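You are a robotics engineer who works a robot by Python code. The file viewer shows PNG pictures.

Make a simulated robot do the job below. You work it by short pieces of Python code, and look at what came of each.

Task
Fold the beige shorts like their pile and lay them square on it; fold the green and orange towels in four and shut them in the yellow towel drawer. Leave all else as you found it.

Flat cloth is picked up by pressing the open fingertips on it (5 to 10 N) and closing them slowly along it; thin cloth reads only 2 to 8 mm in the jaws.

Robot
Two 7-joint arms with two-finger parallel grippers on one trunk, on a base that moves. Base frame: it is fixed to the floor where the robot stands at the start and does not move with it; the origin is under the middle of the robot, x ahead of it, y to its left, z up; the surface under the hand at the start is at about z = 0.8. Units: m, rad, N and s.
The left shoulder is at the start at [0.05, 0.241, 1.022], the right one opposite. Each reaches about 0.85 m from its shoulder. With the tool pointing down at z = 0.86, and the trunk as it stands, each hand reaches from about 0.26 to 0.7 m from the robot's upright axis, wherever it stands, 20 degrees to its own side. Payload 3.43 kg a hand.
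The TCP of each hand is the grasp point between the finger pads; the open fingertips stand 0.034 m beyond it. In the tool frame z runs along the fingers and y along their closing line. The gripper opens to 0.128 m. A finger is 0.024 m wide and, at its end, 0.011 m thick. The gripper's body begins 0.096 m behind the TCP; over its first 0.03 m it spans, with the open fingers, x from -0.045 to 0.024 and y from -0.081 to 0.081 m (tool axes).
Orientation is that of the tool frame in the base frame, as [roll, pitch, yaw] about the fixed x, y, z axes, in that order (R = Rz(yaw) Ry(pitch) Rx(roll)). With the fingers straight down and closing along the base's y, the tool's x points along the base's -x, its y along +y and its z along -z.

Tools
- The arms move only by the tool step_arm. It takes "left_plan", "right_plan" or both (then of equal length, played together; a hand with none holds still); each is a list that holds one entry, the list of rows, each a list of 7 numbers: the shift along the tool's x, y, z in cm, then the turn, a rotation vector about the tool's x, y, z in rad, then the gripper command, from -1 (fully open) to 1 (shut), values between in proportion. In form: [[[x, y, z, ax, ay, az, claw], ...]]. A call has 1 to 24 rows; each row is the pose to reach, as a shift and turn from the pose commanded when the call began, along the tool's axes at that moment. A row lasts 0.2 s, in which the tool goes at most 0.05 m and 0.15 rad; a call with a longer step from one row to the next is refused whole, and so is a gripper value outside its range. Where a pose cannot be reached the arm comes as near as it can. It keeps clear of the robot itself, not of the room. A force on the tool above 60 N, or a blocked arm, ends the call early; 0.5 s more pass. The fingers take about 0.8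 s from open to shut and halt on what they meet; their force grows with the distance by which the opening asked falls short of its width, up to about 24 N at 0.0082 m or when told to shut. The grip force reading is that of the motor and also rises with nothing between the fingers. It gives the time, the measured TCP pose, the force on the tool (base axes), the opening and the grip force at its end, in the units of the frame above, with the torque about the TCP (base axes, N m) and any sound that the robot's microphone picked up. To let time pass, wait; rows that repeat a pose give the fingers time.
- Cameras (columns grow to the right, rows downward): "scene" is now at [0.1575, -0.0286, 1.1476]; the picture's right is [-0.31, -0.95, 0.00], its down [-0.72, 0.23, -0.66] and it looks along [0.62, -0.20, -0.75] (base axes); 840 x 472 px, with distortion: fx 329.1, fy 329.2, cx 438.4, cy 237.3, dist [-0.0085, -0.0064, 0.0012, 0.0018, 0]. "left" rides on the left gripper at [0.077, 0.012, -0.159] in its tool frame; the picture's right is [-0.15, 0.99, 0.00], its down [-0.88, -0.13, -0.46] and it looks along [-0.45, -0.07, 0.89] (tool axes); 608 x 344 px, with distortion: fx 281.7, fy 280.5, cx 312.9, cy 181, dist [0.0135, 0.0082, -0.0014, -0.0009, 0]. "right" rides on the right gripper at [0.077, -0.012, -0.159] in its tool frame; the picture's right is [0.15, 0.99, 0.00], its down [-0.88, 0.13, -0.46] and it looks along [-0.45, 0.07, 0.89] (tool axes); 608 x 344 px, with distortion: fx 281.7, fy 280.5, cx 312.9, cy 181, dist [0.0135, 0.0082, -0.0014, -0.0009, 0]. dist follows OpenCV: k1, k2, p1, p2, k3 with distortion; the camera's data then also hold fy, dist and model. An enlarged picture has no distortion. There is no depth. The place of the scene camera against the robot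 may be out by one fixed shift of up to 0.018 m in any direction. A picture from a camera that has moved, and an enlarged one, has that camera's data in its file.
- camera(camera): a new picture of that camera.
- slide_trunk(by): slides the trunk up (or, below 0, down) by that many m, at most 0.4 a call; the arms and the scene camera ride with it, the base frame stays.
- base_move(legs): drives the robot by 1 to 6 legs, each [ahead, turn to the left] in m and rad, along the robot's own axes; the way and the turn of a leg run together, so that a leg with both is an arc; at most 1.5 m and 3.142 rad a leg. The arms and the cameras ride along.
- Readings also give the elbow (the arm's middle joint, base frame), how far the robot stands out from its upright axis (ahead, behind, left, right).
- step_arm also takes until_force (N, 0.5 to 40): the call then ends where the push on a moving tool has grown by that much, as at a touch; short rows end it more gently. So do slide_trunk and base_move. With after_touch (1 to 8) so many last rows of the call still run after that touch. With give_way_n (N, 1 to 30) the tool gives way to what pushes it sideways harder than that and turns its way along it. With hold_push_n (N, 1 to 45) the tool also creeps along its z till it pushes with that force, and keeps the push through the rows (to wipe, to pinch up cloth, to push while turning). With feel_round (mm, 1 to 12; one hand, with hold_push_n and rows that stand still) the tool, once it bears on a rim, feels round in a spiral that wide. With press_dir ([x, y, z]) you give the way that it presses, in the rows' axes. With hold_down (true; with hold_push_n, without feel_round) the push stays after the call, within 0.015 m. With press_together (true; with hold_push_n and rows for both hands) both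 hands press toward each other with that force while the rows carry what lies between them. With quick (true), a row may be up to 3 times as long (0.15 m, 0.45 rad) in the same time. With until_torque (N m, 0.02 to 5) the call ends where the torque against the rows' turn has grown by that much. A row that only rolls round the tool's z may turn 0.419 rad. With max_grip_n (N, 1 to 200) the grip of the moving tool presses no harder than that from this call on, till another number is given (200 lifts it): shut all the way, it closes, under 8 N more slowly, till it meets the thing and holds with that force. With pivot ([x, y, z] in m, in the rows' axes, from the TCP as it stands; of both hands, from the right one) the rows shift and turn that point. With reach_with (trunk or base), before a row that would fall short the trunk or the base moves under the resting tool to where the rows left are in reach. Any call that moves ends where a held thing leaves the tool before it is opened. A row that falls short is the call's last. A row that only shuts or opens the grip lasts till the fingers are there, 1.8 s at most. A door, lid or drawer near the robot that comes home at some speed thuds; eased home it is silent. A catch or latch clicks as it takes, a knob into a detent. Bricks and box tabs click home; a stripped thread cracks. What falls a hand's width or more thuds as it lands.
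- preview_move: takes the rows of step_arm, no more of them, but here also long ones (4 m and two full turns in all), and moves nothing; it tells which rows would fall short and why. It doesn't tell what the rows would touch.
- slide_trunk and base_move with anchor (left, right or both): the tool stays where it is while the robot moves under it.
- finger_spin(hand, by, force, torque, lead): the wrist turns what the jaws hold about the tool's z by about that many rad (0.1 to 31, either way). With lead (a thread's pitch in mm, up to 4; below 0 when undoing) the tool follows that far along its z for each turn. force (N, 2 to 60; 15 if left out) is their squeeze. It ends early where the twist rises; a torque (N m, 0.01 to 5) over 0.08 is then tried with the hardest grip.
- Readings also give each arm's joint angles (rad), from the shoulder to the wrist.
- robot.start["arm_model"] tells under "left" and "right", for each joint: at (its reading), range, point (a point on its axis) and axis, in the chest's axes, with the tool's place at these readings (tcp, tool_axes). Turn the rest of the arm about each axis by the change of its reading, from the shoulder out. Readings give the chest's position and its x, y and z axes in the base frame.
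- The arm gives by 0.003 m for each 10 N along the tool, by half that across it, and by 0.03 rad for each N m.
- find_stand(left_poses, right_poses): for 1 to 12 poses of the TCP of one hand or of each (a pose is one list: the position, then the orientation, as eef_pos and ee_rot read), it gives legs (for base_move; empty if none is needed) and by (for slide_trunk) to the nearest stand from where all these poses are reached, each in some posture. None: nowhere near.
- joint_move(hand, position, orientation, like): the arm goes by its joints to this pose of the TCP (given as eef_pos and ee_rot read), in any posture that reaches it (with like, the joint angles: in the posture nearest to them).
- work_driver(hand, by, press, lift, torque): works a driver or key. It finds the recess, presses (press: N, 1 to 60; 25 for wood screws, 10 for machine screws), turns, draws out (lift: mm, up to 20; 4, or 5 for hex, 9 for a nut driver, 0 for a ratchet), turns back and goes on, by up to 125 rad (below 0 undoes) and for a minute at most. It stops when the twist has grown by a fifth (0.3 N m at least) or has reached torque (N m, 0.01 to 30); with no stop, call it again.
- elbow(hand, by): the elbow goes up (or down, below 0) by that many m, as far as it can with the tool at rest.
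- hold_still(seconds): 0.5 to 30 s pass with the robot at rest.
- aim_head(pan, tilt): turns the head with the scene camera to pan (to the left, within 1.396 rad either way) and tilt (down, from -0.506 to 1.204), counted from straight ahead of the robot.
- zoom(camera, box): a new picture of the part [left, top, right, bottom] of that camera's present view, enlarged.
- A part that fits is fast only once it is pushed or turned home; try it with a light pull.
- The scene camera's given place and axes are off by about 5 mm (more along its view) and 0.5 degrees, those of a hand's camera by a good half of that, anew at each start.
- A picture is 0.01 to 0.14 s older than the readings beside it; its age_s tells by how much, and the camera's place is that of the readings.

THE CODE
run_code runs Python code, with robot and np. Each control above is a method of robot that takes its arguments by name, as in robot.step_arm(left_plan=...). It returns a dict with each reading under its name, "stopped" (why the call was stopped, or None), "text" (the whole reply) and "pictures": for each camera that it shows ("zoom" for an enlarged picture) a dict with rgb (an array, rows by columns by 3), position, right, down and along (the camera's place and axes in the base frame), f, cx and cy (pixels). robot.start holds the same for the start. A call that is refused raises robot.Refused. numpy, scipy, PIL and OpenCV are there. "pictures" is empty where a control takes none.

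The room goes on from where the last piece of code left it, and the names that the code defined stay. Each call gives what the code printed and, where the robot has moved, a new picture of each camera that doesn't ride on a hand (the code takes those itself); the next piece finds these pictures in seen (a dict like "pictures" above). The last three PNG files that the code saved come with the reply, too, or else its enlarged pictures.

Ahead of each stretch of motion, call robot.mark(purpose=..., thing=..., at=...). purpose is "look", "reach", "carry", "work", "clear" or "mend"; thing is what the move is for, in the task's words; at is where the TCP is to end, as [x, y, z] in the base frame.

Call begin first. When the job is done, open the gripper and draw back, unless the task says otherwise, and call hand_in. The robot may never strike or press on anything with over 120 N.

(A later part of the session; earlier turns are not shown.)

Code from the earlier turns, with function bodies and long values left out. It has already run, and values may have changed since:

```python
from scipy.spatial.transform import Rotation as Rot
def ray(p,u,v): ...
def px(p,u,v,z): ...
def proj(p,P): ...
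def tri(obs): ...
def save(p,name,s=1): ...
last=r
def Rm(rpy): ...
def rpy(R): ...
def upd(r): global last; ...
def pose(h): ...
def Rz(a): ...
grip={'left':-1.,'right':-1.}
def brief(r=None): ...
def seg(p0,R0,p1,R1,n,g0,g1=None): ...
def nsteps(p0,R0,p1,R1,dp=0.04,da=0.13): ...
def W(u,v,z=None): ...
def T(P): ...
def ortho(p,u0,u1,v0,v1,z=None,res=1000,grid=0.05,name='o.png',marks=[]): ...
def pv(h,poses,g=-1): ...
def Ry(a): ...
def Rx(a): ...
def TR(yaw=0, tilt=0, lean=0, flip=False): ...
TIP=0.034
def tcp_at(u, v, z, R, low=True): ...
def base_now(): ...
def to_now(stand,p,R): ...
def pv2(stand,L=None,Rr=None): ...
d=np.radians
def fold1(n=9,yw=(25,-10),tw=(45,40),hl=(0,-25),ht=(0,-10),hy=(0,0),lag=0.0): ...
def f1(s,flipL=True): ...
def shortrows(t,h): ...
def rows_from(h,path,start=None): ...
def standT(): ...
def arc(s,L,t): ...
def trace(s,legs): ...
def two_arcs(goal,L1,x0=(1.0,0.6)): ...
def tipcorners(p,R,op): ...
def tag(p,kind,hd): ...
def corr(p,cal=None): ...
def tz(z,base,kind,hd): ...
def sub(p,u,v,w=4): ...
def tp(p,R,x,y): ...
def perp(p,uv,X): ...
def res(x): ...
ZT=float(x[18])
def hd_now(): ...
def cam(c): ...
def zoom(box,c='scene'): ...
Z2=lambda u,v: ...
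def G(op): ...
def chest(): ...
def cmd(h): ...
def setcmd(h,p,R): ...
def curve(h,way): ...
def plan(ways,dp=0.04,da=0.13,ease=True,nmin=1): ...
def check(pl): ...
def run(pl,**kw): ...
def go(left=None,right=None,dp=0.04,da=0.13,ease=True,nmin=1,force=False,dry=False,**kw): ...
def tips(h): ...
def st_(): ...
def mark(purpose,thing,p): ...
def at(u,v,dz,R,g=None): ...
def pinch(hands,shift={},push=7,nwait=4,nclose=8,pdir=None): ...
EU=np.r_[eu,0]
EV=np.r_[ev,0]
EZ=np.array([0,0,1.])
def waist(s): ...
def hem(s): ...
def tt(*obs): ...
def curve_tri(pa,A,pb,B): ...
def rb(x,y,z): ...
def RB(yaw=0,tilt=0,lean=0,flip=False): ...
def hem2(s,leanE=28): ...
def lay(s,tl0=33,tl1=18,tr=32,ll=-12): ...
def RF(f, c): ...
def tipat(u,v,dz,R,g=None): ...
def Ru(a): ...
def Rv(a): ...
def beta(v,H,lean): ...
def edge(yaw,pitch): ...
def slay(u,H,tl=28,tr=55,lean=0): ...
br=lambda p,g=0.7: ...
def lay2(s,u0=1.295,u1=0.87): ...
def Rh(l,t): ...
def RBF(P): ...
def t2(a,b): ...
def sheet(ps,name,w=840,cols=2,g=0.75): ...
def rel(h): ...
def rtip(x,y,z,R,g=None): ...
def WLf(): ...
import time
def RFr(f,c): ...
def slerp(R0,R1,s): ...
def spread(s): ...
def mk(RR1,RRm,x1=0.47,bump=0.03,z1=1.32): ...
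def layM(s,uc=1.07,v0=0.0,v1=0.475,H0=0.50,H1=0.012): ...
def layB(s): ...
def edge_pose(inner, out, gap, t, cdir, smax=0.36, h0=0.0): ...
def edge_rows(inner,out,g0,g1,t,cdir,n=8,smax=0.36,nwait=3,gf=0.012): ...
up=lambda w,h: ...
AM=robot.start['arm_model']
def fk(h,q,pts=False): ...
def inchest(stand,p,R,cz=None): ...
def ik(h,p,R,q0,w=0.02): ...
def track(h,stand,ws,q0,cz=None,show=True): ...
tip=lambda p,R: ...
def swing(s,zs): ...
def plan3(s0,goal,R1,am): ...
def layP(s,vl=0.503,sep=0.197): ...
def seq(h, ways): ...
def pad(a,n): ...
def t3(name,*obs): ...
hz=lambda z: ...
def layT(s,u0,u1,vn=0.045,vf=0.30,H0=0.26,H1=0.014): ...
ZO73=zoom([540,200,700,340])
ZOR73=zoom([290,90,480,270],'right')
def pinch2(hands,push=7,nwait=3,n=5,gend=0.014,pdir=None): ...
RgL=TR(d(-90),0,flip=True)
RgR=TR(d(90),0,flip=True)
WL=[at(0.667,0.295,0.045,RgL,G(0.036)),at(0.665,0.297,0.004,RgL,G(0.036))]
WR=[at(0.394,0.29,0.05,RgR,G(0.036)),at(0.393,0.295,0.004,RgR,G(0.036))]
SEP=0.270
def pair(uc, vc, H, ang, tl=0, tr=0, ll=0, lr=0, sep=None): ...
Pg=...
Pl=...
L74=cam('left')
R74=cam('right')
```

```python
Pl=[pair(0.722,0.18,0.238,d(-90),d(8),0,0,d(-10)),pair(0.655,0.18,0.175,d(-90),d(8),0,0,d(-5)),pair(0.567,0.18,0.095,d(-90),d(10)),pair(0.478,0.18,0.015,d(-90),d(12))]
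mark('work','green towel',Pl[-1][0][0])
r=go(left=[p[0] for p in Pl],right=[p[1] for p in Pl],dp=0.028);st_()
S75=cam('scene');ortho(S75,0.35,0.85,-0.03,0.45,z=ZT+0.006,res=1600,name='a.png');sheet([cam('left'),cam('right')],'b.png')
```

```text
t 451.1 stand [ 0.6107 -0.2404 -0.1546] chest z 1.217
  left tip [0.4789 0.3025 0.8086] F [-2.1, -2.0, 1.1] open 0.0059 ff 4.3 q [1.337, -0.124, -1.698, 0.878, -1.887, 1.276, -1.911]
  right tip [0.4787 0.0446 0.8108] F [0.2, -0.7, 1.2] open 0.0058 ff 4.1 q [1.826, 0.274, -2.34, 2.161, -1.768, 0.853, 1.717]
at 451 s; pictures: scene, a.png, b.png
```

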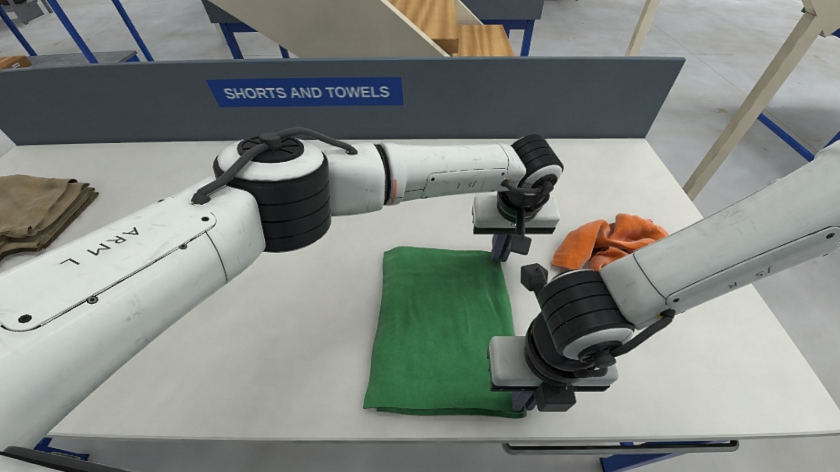

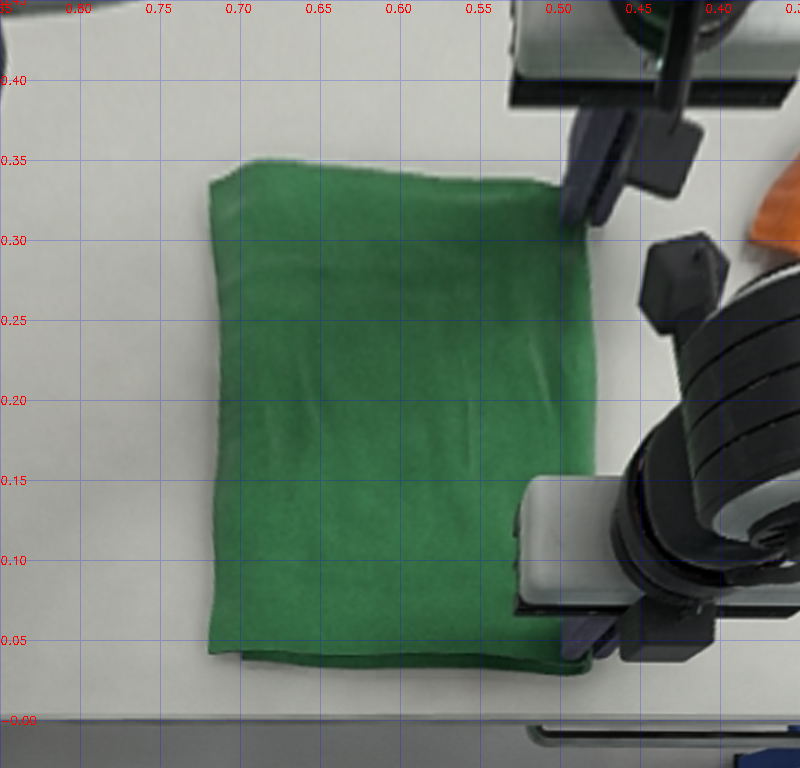

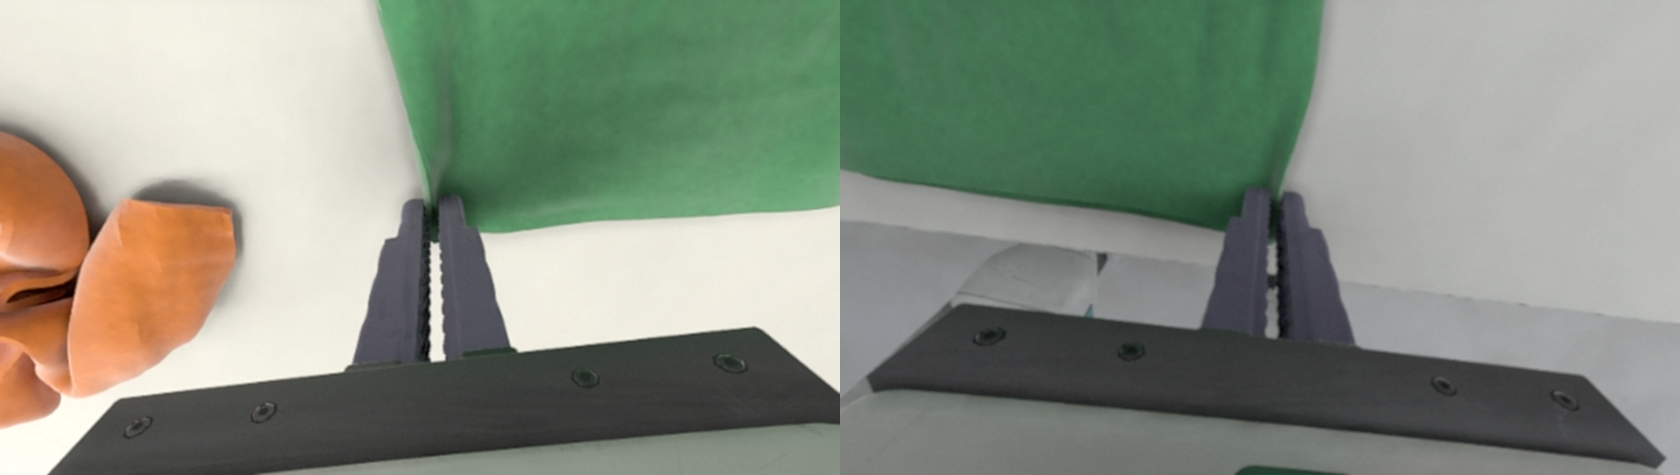

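```python
ZL75=zoom([0,110,200,310],'left');save(br(ZL75,0.9),'a.png',2)
Zo=zoom([535,215,635,290]);save(br(Zo,0.8),'b.png',1.5)
Zg=zoom([350,235,470,305]);save(br(Zg,0.7),'c.png',1.5)
```

```text
at 451 s; pictures: a.png, b.png, c.png
```

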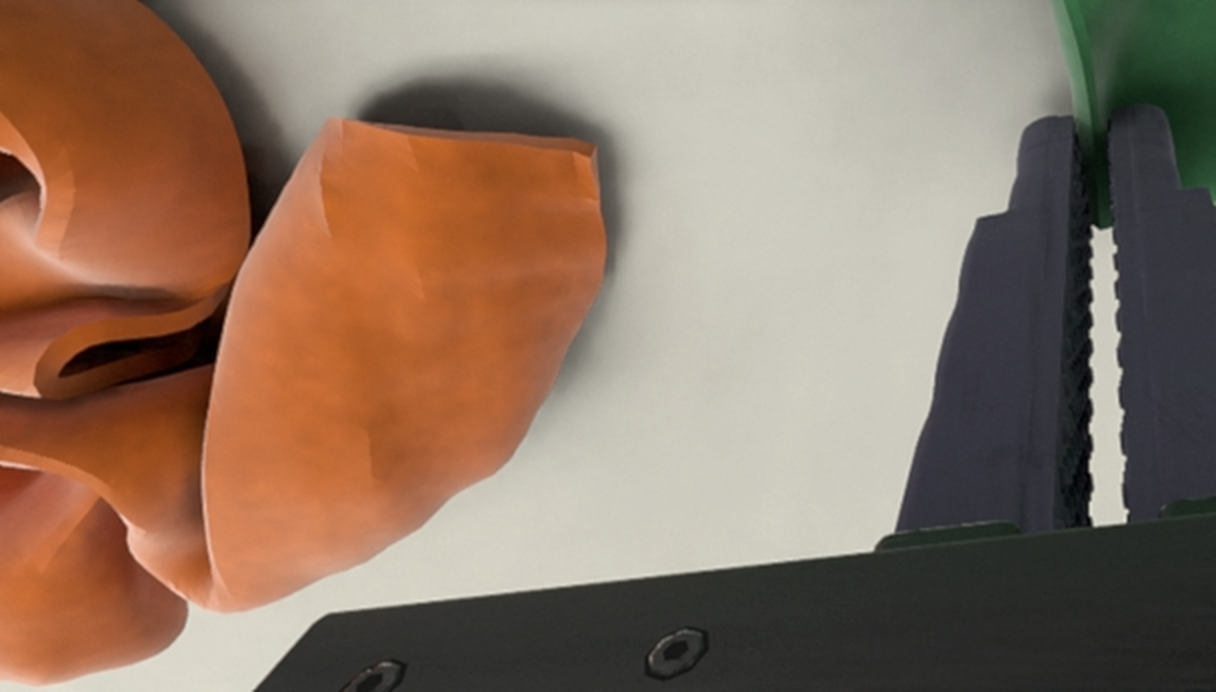

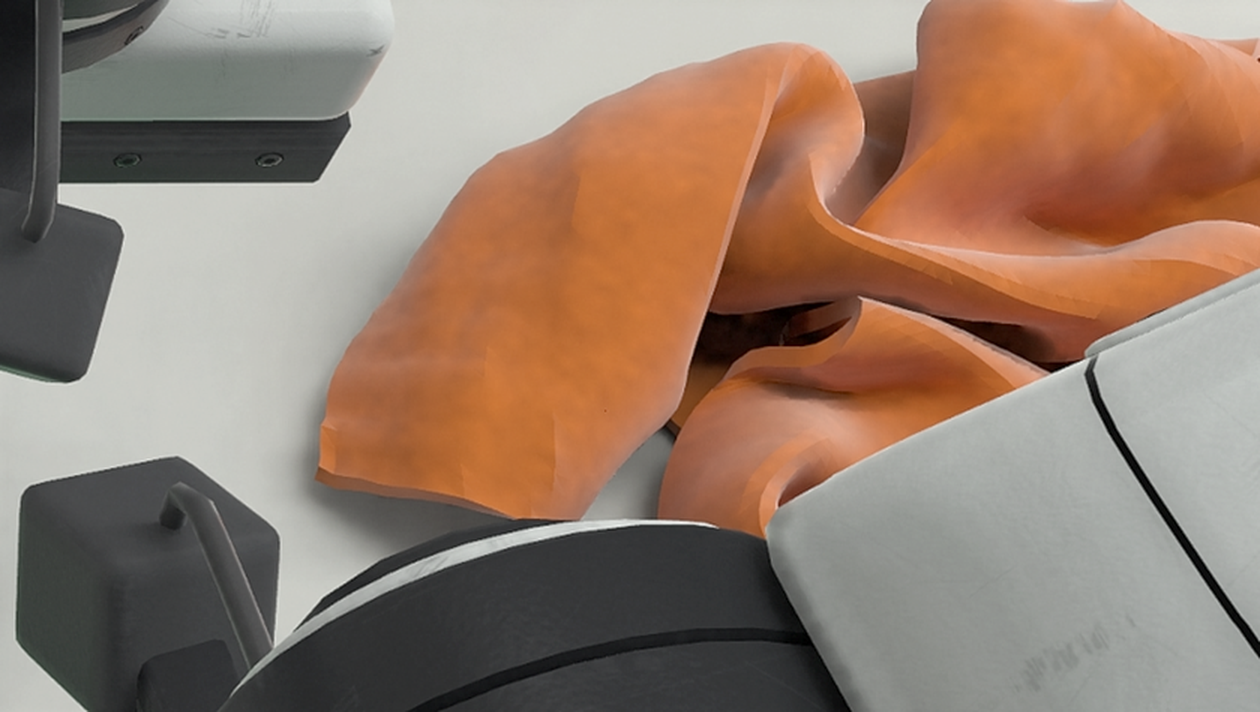

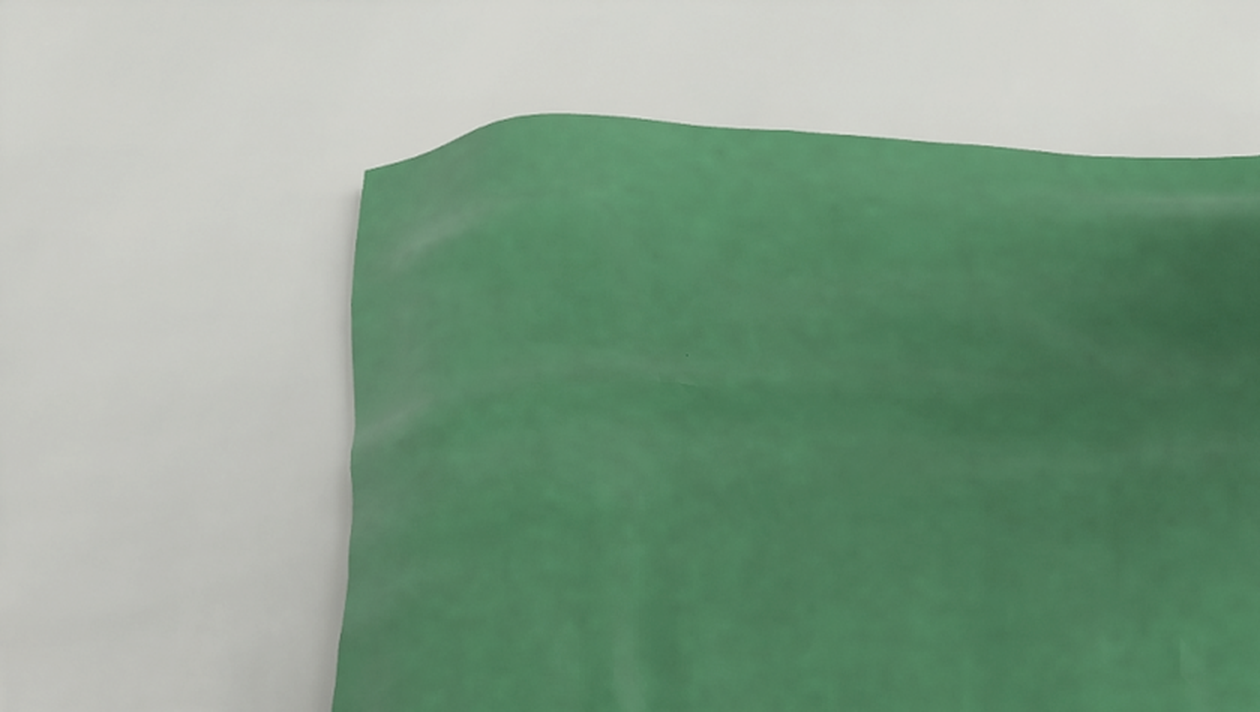

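```python
oc=t3('corner',(ZO73,413,363,1.5),(ZL75,335,120,2),(ZOR73,575,175,2))
t3('corner L/R',(ZL75,335,120,2),(ZOR73,575,175,2))
t3('fold end',(ZL75,596,148,2),(ZOR73,642,55,2))
t3('edge top',(ZL75,222,605,2),(ZOR73,888,420,2))
t3('edge mid',(ZL75,238,280,2),(ZOR73,640,280,2))
t3('fold mid',(ZL75,508,463,2),(ZOR73,860,220,2))
ortho(ZOR73,0.22,0.42,0.22,0.44,z=ZT+0.02,res=3500,grid=0.02,name='a.png')
```

```text
corner [0.3386 0.2758 0.0203] [0.0031 0.0017 0.0019]
corner L/R [0.3373 0.2761 0.0211] [0.0008 0.0008]
fold end [0.3719 0.2978 0.0053] [0.0019 0.0019]
edge top [0.2681 0.3734 0.0579] [0.0001 0.0001]
edge mid [0.3074 0.299  0.034 ] [0.0028 0.0028]
fold mid [0.3259 0.3659 0.03  ] [0.0021 0.0021]
at 451 s; pictures: a.png
```

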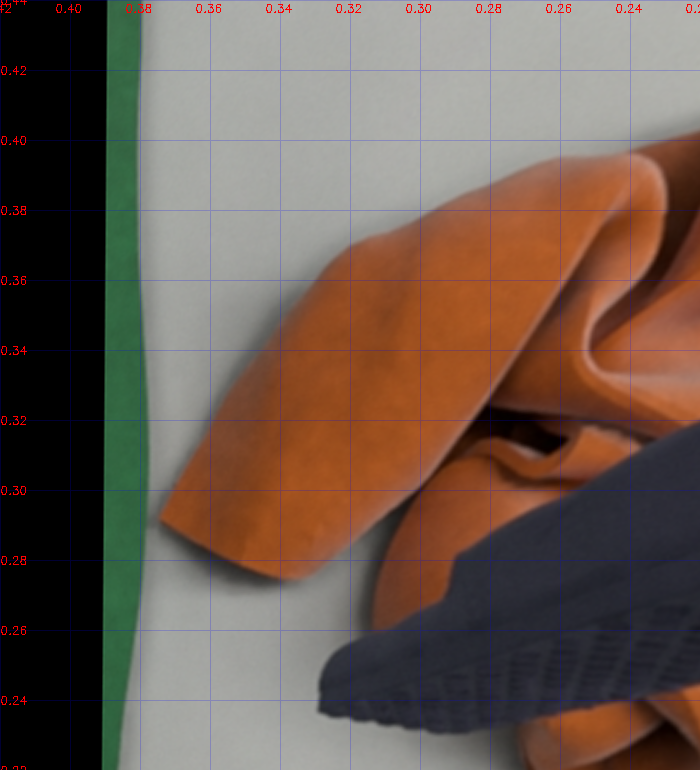

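```python
S=cam('scene');L=cam('left');R_=cam('right')
sheet([S,L,R_],'s.png')
ortho(S,0.0,0.85,-0.1,0.6,res=1300,name='o.png');
```

```text
at 451 s; pictures: s.png, o.png
```

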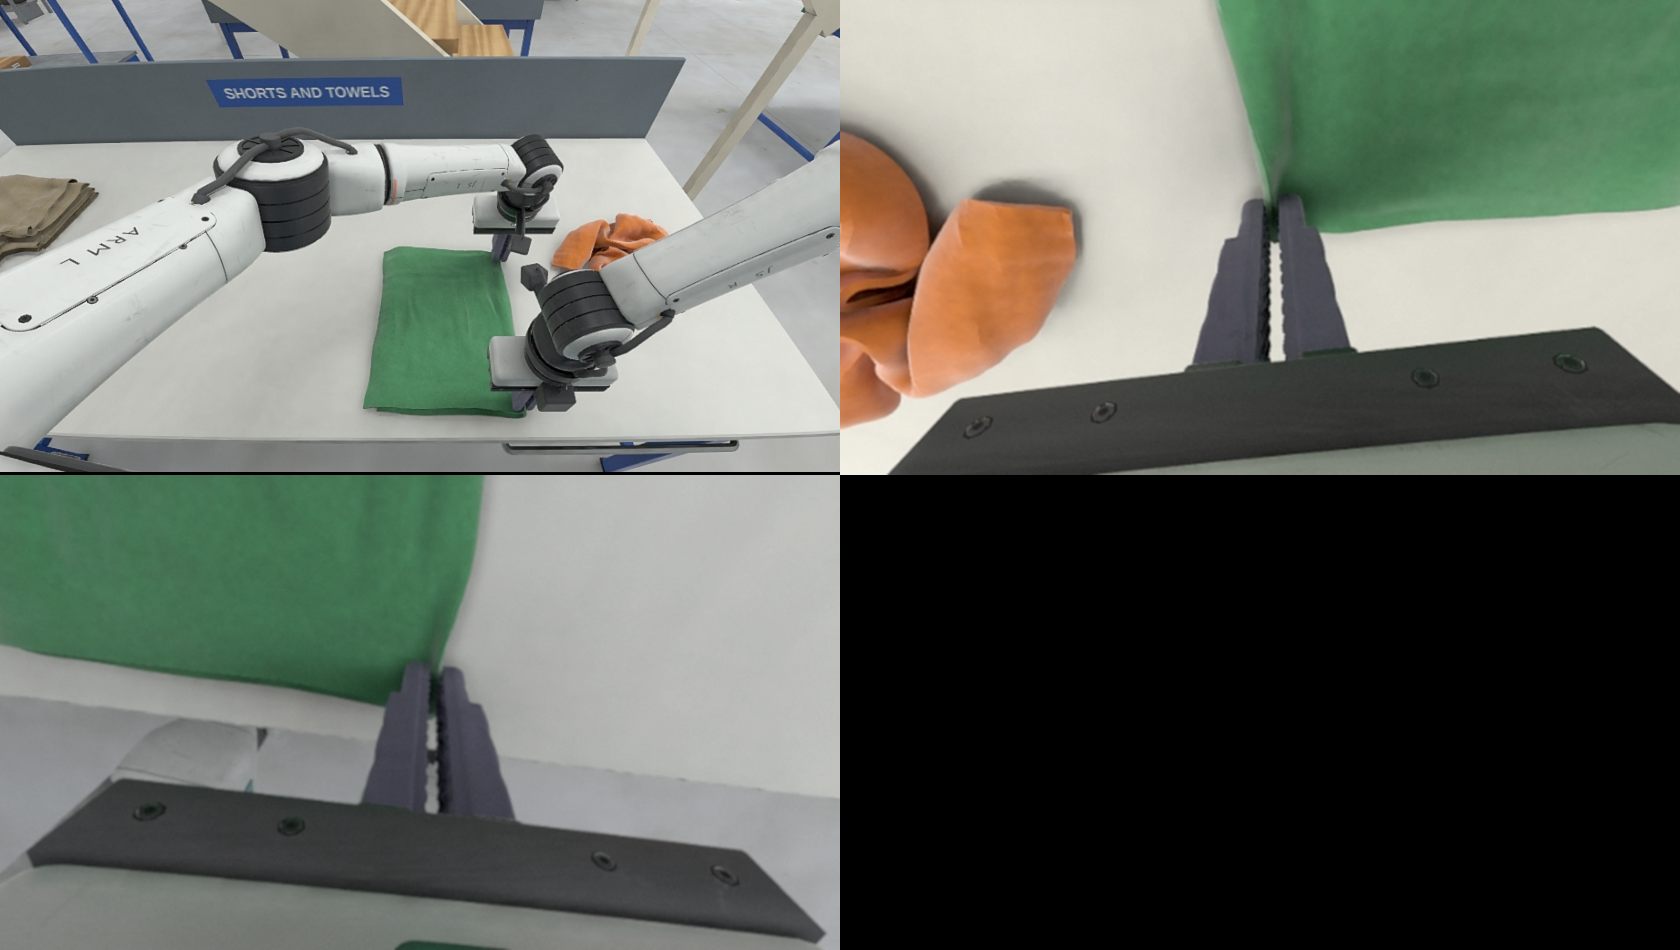

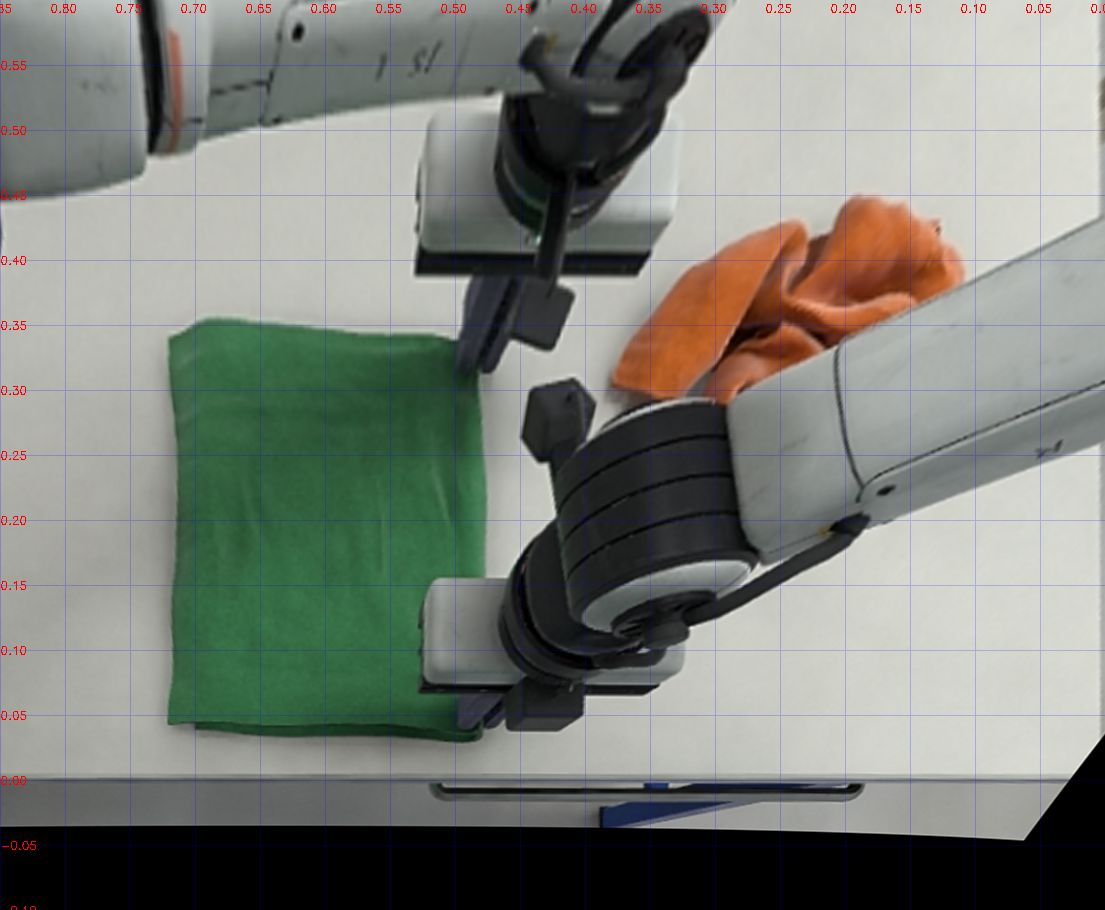

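```python
ZL=zoom([0,80,230,320],'left');save(br(ZL,0.9),'zl.png',1.0);print(ZL['rgb'].shape)
ZL2=zoom([70,120,200,240],'left');save(br(ZL2,0.9),'zl2.png',1.0)
ZS=zoom([540,190,690,290],'scene');save(br(ZS,0.9),'zs.png',1.0)
st_()
```

```text
(346, 608, 3)
t 451.1 stand [ 0.6107 -0.2404 -0.1546] chest z 1.217
  left tip [0.4789 0.3025 0.8086] F [-2.1, -2.0, 1.1] open 0.0059 ff 4.3 q [1.337, -0.124, -1.698, 0.878, -1.887, 1.276, -1.911]
  right tip [0.4787 0.0446 0.8108] F [0.2, -0.7, 1.2] open 0.0058 ff 4.1 q [1.826, 0.274, -2.34, 2.161, -1.768, 0.853, 1.717]
at 451 s; pictures: zl.png, zl2.png, zs.png
```

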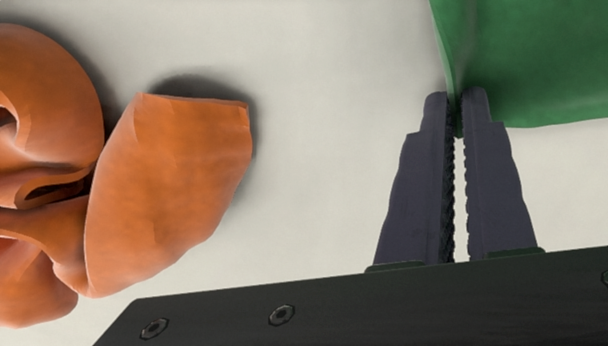

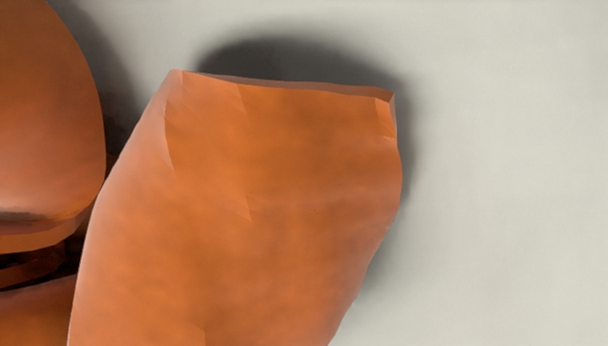

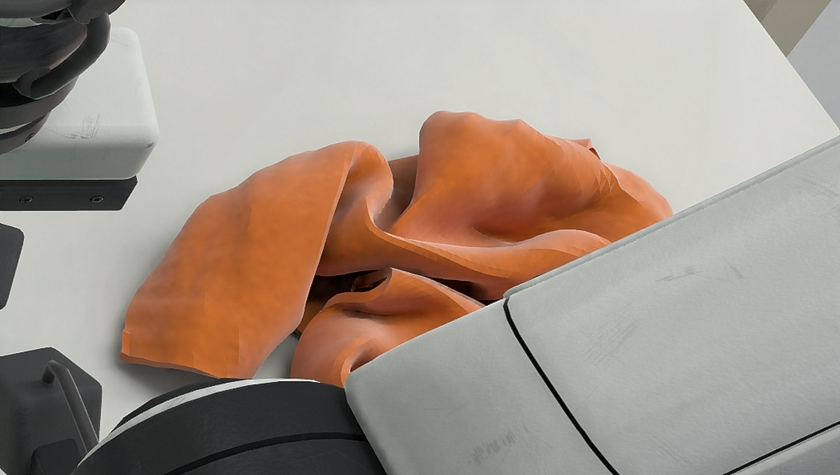

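```python
LA=L;SA=S
B_=t3('B',(ZL2,394,92,1),(ZS,122,356,1))
for h in('left','right'):
    print(h,np.round(rel(h),3),AM[h]['range'], last[h+'_elbow'] if h+'_elbow' in last else '')
print([k for k in last.keys()])
print(last['text'])
for hd in(-40,-50):
    sd=np.array([0.6107,-0.2404,d(hd)])
    print('heading',hd)
    Ls=[];Rs=[]
    for u,H,l in[(0.42,0.52,35),(0.30,0.38,30),(0.15,0.24,35),(0.28,0.13,35),(0.40,0.015,35)]:
        a,b=pair(u,0.175,H,d(-90),d(10),0,d(l),d(l));Ls.append(a);Rs.append(b)
    print(np.round(T(Ls[0][0]),3),np.round([Ls[0][1][:,2]@EU,Ls[0][1][:,2]@EV,Ls[0][1][2,2]],2))
    track('left',sd,Ls,last['left_joint angles']);track('right',sd,Rs,last['right_joint angles'])
```

```text
B [0.3895 0.2847 0.0283] [0.0015 0.0015]
left [ 0.568 -0.045  0.811] [[-1.15192, 2.96706], [-0.40143, 2.56563], [-2.56563, 2.56563], [0.03491, 2.51327], [-2.86234, 2.86234], [-2.00713, 2.00713], [-3.00197, 3.00197]] [0.779, 0.202, 1.144]
right [ 0.302 -0.087  0.811] [[-1.15192, 2.96706], [-0.40143, 2.56563], [-2.56563, 2.56563], [0.03491, 2.51327], [-2.86234, 2.86234], [-2.00713, 2.00713], [-3.00197, 3.00197]] [0.525, -0.222, 1.28]
['stopped', 'text', 't', 'left_eef_pos', 'left_ee_rot', 'left_ft_force', 'left_ft_torque', 'left_opening', 'left_finger_force', 'left_joint angles', 'left_elbow', 'right_eef_pos', 'right_ee_rot', 'right_ft_force', 'right_ft_torque', 'right_opening', 'right_finger_force', 'right_joint angles', 'right_elbow', "left joints allow a turn about the tool's z of", "right joints allow a turn about the tool's z of", 'trunk travel left (down, up)', 'robot x, y, heading', 'stands out', 'chest position', 'chest axes', 'head pan, tilt', 'pictures']
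t: 451.1
left_eef_pos: [0.8438, -0.1082, 0.8443]
left_ee_rot: [-3.142, 0.204, 2.752]
left_ft_force: [-2.1, -2.0, 1.1]
left_ft_torque: [0.42, -0.31, 0.18]
left_opening: 0.0059
left_finger_force: 4.3
left_joint angles: [1.337, -0.124, -1.698, 0.878, -1.887, 1.276, -1.911]
left_elbow: [0.779, 0.202, 1.144]
right_eef_pos: [0.6007, -0.0088, 0.8448]
right_ee_rot: [-3.138, -0.002, -0.394]
right_ft_force: [0.2, -0.7, 1.2]
right_ft_torque: [0.21, -0.06, 0.13]
right_opening: 0.0058
right_finger_force: 4.1
right_joint angles: [1.826, 0.274, -2.34, 2.161, -1.768, 0.853, 1.717]
right_elbow: [0.525, -0.222, 1.28]
left joints allow a turn about the tool's z of: [1.047, -5.061]
right joints allow a turn about the tool's z of: [1.396, -4.712]
trunk travel left (down, up): [-0.389, 0.012]
robot x, y, heading: [0.3871, 0.2217, -0.544]
stands out: [0.59, 0.28, 0.3, 0.38]
chest position: [0.388, 0.2228, 1.217]
chest axes: [[0.858, -0.5136, 0.0004], [0.5136, 0.858, -0.0004], [-0.0001, 0.0006, 1.0]]
head pan, tilt: [0.152, 0.85]
heading -40
[0.439 0.304 1.346] [-0.57  0.17 -0.8 ]
  l [ 2.    0.77 -1.1   1.45 -1.45  1.73 -1.6 ] 0.0 elbow [0.26 0.44 0.1 ] wrist [0.41 0.3  0.32]
  l [ 1.78  0.56 -1.26  1.41 -1.64  1.49 -1.53] 0.0 elbow [0.32 0.39 0.06] wrist [0.5  0.19 0.19]
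  l [ 1.55  0.2  -1.38  0.99 -1.83  1.09 -1.59] 0.0 elbow [ 0.36  0.28 -0.  ] wrist [0.58 0.09 0.04]
  l [ 1.32  0.65 -1.44  1.58 -2.01  0.95 -1.39] 0.0 elbow [ 0.3   0.41 -0.06] wrist [ 0.5   0.19 -0.07]
  l [ 1.07  0.96 -1.52  1.77 -2.2   0.67 -1.38] 0.0 elbow [ 0.22  0.48 -0.09] wrist [ 0.42  0.28 -0.19]
  r [ 2.78 -0.3  -1.79  1.09 -0.84  2.01  0.47] 0.001 elbow [ 0.16 -0.13  0.27] wrist [0.24 0.15 0.32]
  r [ 2.57  0.02 -1.98  1.64 -0.99  1.6   0.6 ] 0.0 elbow [ 0.22 -0.23  0.26] wrist [0.33 0.05 0.2 ]
  r [ 2.32  0.16 -2.32  1.81 -1.4   1.29  0.66] 0.0 elbow [ 0.28 -0.28  0.2 ] wrist [ 0.41 -0.05  0.04]
  r [ 2.13 -0.2  -2.27  1.83 -1.43  1.26  1.1 ] 0.0 elbow [ 0.31 -0.16  0.15] wrist [ 0.33  0.05 -0.07]
  r [ 1.53 -0.4  -2.15  1.54 -1.77  1.59  1.31] 0.001 elbow [ 0.33 -0.1  -0.02] wrist [ 0.25  0.14 -0.18]
heading -50
[0.439 0.304 1.346] [-0.57  0.17 -0.8 ]
  l [ 2.03  1.   -1.08  1.59 -1.44  1.82 -1.52] 0.0 elbow [0.21 0.49 0.09] wrist [0.35 0.36 0.32]
  l [ 1.77  0.83 -1.24  1.61 -1.64  1.54 -1.44] 0.0 elbow [0.27 0.46 0.05] wrist [0.46 0.27 0.19]
  l [ 1.52  0.52 -1.36  1.28 -1.89  1.14 -1.43] 0.0 elbow [ 0.33  0.38 -0.01] wrist [0.56 0.19 0.04]
  l [ 1.29  0.94 -1.43  1.77 -2.06  0.95 -1.28] 0.0 elbow [ 0.24  0.48 -0.05] wrist [ 0.46  0.27 -0.07]
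  l [ 1.01  1.22 -1.54  1.92 -2.31  0.61 -1.2 ] 0.0 elbow [ 0.16  0.53 -0.07] wrist [ 0.37  0.35 -0.19]
  r [ 2.75 -0.4  -1.65  0.96 -0.94  2.01  0.38] 0.032 elbow [ 0.16 -0.1   0.26] wrist [0.21 0.19 0.32]
  r [ 2.48 -0.11 -1.86  1.49 -1.07  1.63  0.52] 0.0 elbow [ 0.24 -0.19  0.24] wrist [0.31 0.1  0.2 ]
  r [ 2.22  0.   -2.19  1.62 -1.43  1.33  0.55] 0.0 elbow [ 0.3  -0.23  0.18] wrist [0.41 0.02 0.04]
  r [ 2.07 -0.32 -2.19  1.67 -1.47  1.3   0.97] 0.0 elbow [ 0.31 -0.13  0.13] wrist [ 0.31  0.1  -0.07]
  r [ 1.18 -0.4  -1.9   1.42 -2.22  1.89  1.02] 0.002 elbow [ 0.3  -0.1  -0.11] wrist [ 0.22  0.18 -0.18]
at 451 s; pictures: none, as the robot has not moved
```

```python
pl={}
g24=G(0.024)
for h in('left','right'):
    p,R=cmd(h)
    pl[h]=[(p,R,g24)]*3+[(p-EU*0.022*i/3,R,g24) for i in(1,2,3)]
pL,RL=cmd('left');pR,RR=cmd('right')
RLh=RF((-0.12,0.30,-1),(-0.5,-0.87,0))
hovL=tipat(0.43,0.27,0.10,RLh,G(0.045))
upR=rtip(0.35,-0.17,0.97,RFr((0.2,0.25,-1),(0.85,0.5,0)),G(0.05))
for h,ways in(('left',[((pL-EU*0.026+EZ*0.025,RL,g24),2),(hovL,4)]),('right',[((pR-EU*0.026+EZ*0.025,RR,g24),2),(upR,4)])):
    p0,R0,g0=pl[h][-1]
    for (p,R,g),n in ways:
        for i in range(1,n+1): pl[h].append((p0+(p-p0)*i/n,slerp(R0,R,i/n),g0+(g-g0)*i/n))
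        p0,R0,g0=p,R,g
print(check(pl))
for h in pl: print(h,max(np.linalg.norm(pl[h][i+1][0]-pl[h][i][0]) for i in range(11)),max(Rot.from_matrix(pl[h][i+1][1].T@pl[h][i][1]).magnitude() for i in range(11)))
```

```text
every row is in reach
left 0.019509405919869403 0.14368951570387206
right 0.037355799579651836 0.11857269498229621
at 451 s; pictures: scene
```

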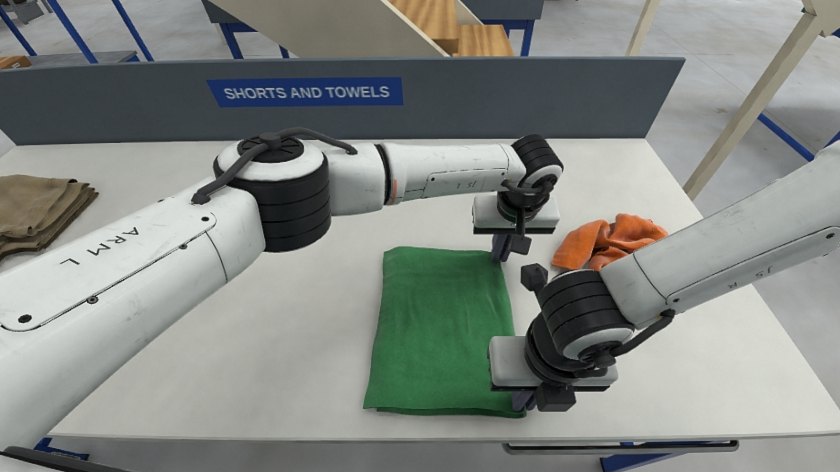

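```python
pl={}
for h in('left','right'):
    p,R=cmd(h)
    pl[h]=[(p,R,g24)]*3+[(p-EU*0.022*i/3,R,g24) for i in(1,2,3)]
upR=rtip(0.33,-0.22,0.96,RFr((0.2,0.25,-1),(0.85,0.5,0)),G(0.05))
for h,ways in(('left',[((pL-EU*0.026+EZ*0.025,RL,g24),2),(hovL,5)]),('right',[((pR-EU*0.026+EZ*0.025,RR,g24),2),(upR,5)])):
    p0,R0,g0=pl[h][-1]
    for (p,R,g),n in ways:
        for i in range(1,n+1): pl[h].append((p0+(p-p0)*i/n,slerp(R0,R,i/n),g0+(g-g0)*i/n))
        p0,R0,g0=p,R,g
t=check(pl);print(t)
assert 'every row' in t
mark('clear','green towel',hovL[0])
run(pl);st_()
LB=cam('left');SB=cam('scene');RB_=cam('right')
sheet([SB,LB,RB_],'s.png')
ortho(SB,0.0,0.85,-0.1,0.6,res=1300,name='o.png');
```

```text
every row is in reach
t 454.9 stand [ 0.6107 -0.2404 -0.1546] chest z 1.2179
  left tip [0.424  0.2606 0.893 ] F [-0.1, -2.5, -0.6] open 0.0446 ff 0.0 q [1.438, -0.072, -1.613, 1.232, -1.965, 1.358, -1.096]
  right tip [0.3395 0.0402 0.9532] F [1.2, 0.5, 0.2] open 0.0499 ff 0.0 q [2.08, 1.374, -2.128, 2.503, -1.63, 1.161, 0.614]
at 455 s; pictures: scene, s.png, o.png
```

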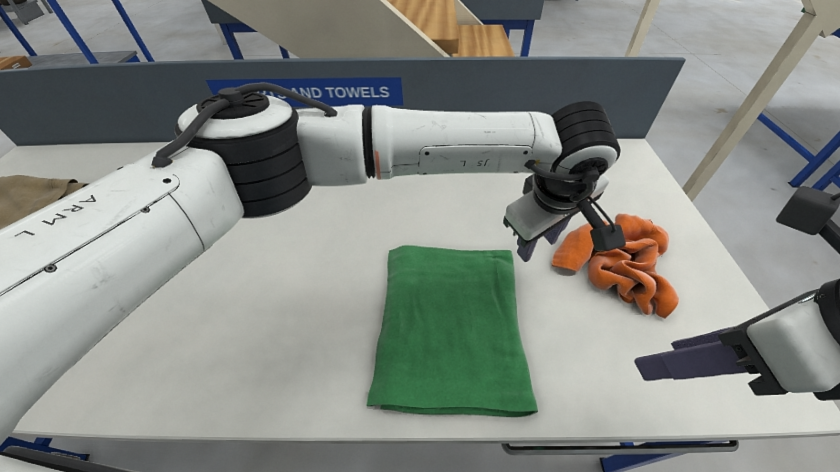

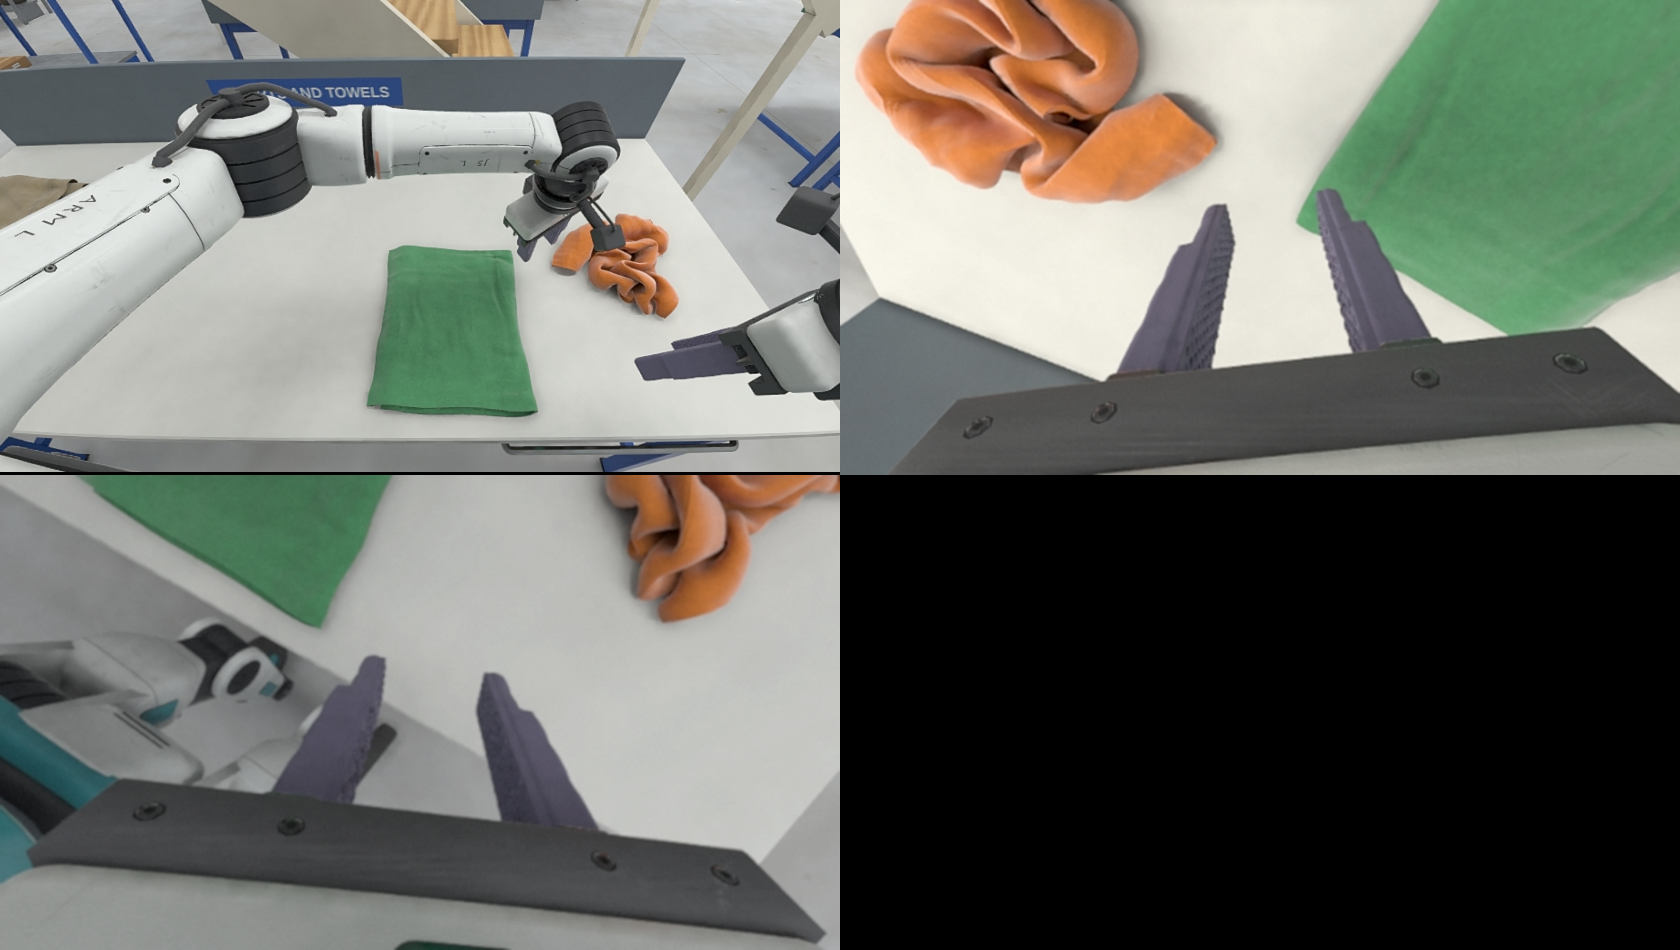

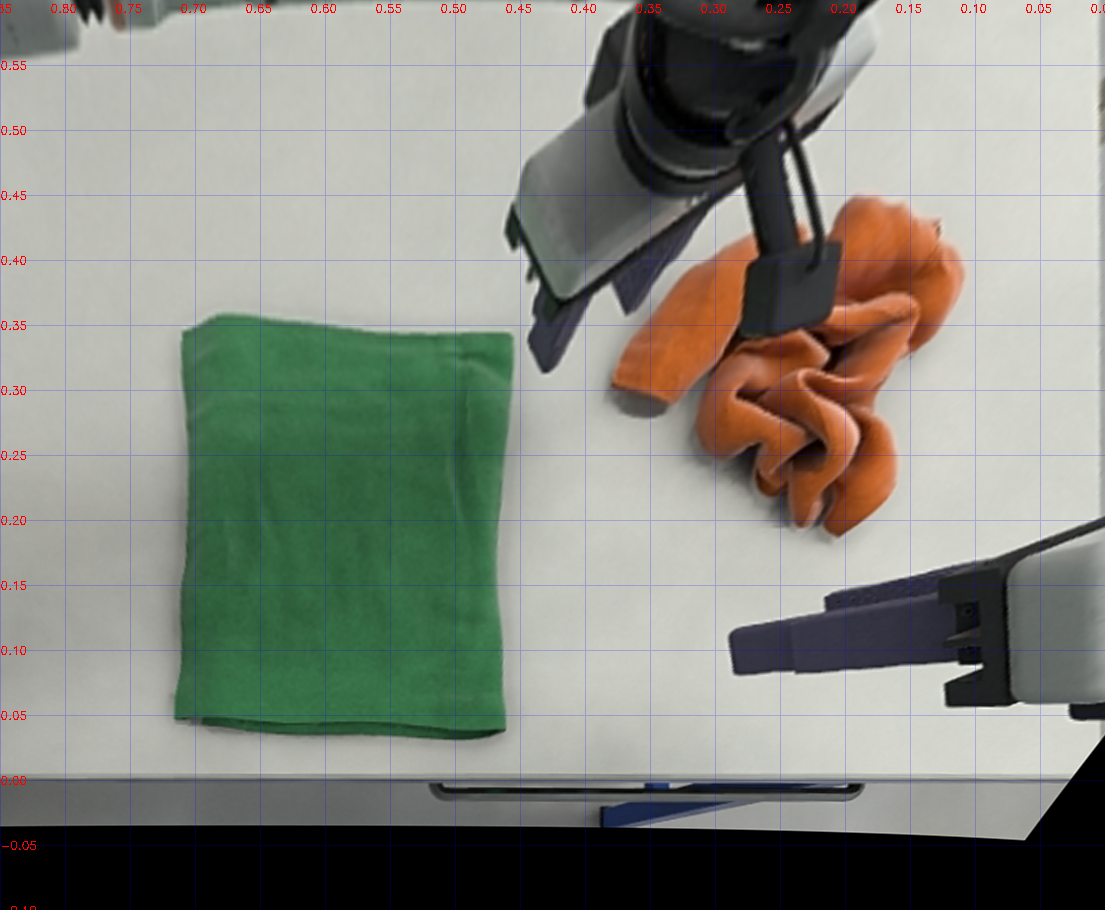

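```python
print(TIP)
for h in('left','right'): print(T(tip(*pose(h))),T(tip(*cmd(h))),T(tip(*pl[h][-1][:2])),Rot.from_matrix(pose(h)[1].T@pl[h][-1][1]).magnitude())
print(last['chest axes'],last['chest position'])
ZLB=zoom([110,40,310,160],'left');save(br(ZLB,1.0),'zl.png',2)
ZSB=zoom([540,200,690,330],'scene');save(br(ZSB,0.9),'zs.png',1.5)
```

```text
0.034
[0.4303 0.2705 0.8952] [0.43   0.27   0.8992] [0.43   0.27   0.8992] 0.0033145448801625674
[0.3433 0.051  0.9566] [0.3425 0.0517 0.96  ] [0.3425 0.0517 0.96  ] 0.005936571610437165
[[0.858, -0.5137, 0.0001], [0.5137, 0.858, 0.0], [-0.0001, 0.0, 1.0]] [0.388, 0.2222, 1.2179]
at 455 s; pictures: zl.png, zs.png
```

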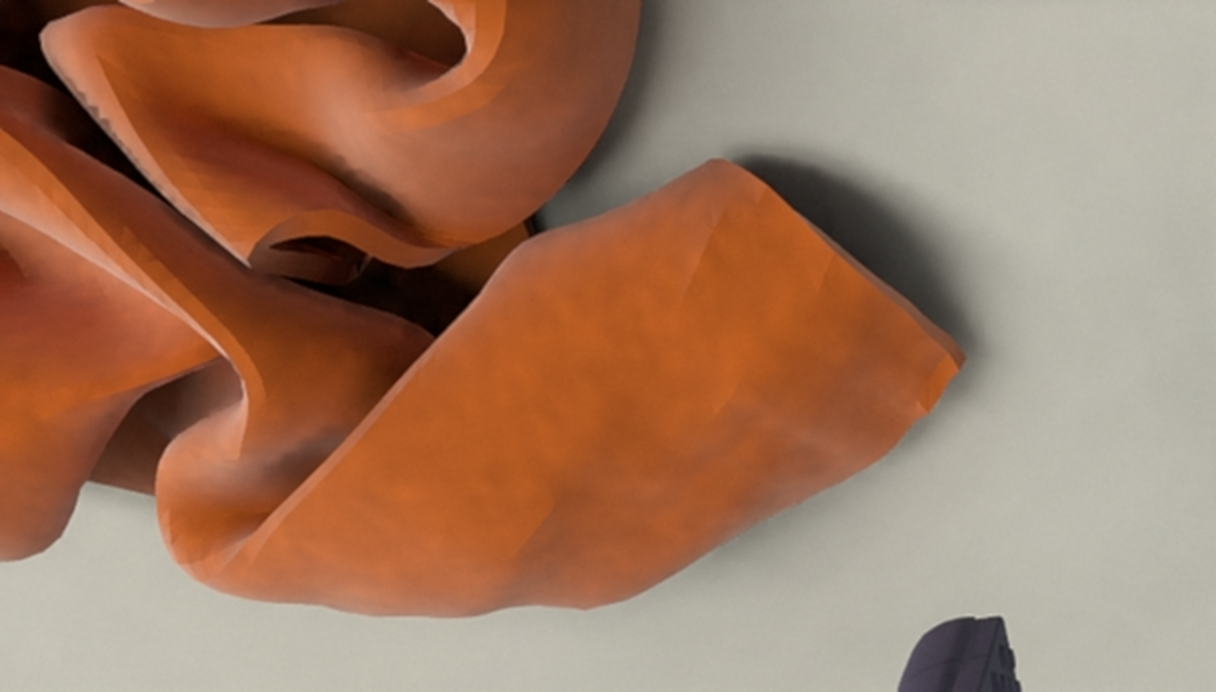

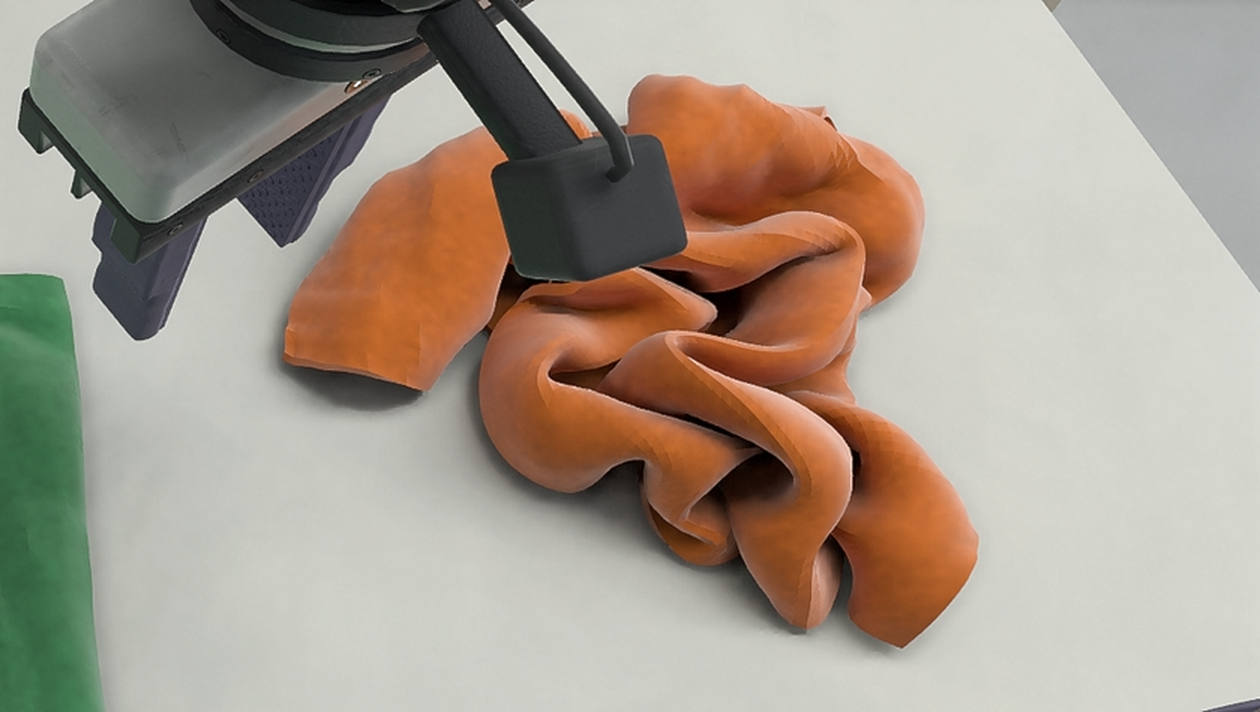

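```python
A_=t3('A',(ZL2,176,70,1),(ZLB,716,158,2))
B_=t3('B',(ZL2,394,92,1),(ZLB,966,358,2))
t3('A s',(ZSB,425,391,1.5),(ZLB,716,158,2),(ZL2,176,70,1));t3('B s',(ZSB,284,360,1.5),(ZLB,966,358,2),(ZL2,394,92,1))
t3('E',(ZL2,92,210,1),(ZLB,522,242,2));
t3('D',(ZL2,402,180,1),(ZLB,888,452,2));
t3('crease',(ZL2,250,220,1),(ZLB,714,412,2));
t3('crease2',(ZL2,172,168,1),(ZLB,682,302,2));
ortho(ZLB,0.24,0.44,0.22,0.42,z=ZT+0.025,res=4000,grid=0.02,name='o.png');
```

```text
A [0.327  0.2816 0.0096] [0.0002 0.0002]
B [0.3765 0.2956 0.0103] [0.0003 0.0003]
A s [0.3327 0.2793 0.0139] [0.0052 0.004  0.0014]
B s [0.3786 0.2959 0.0095] [0.0043 0.0022 0.0023]
E [0.3064 0.3006 0.0328] [0.0027 0.0027]
D [0.3688 0.3189 0.0142] [0.0012 0.0012]
crease [0.3443 0.3094 0.0372] [0.0004 0.0004]
crease2 [0.3359 0.2923 0.0371] [0.0002 0.0002]
at 455 s; pictures: o.png
```

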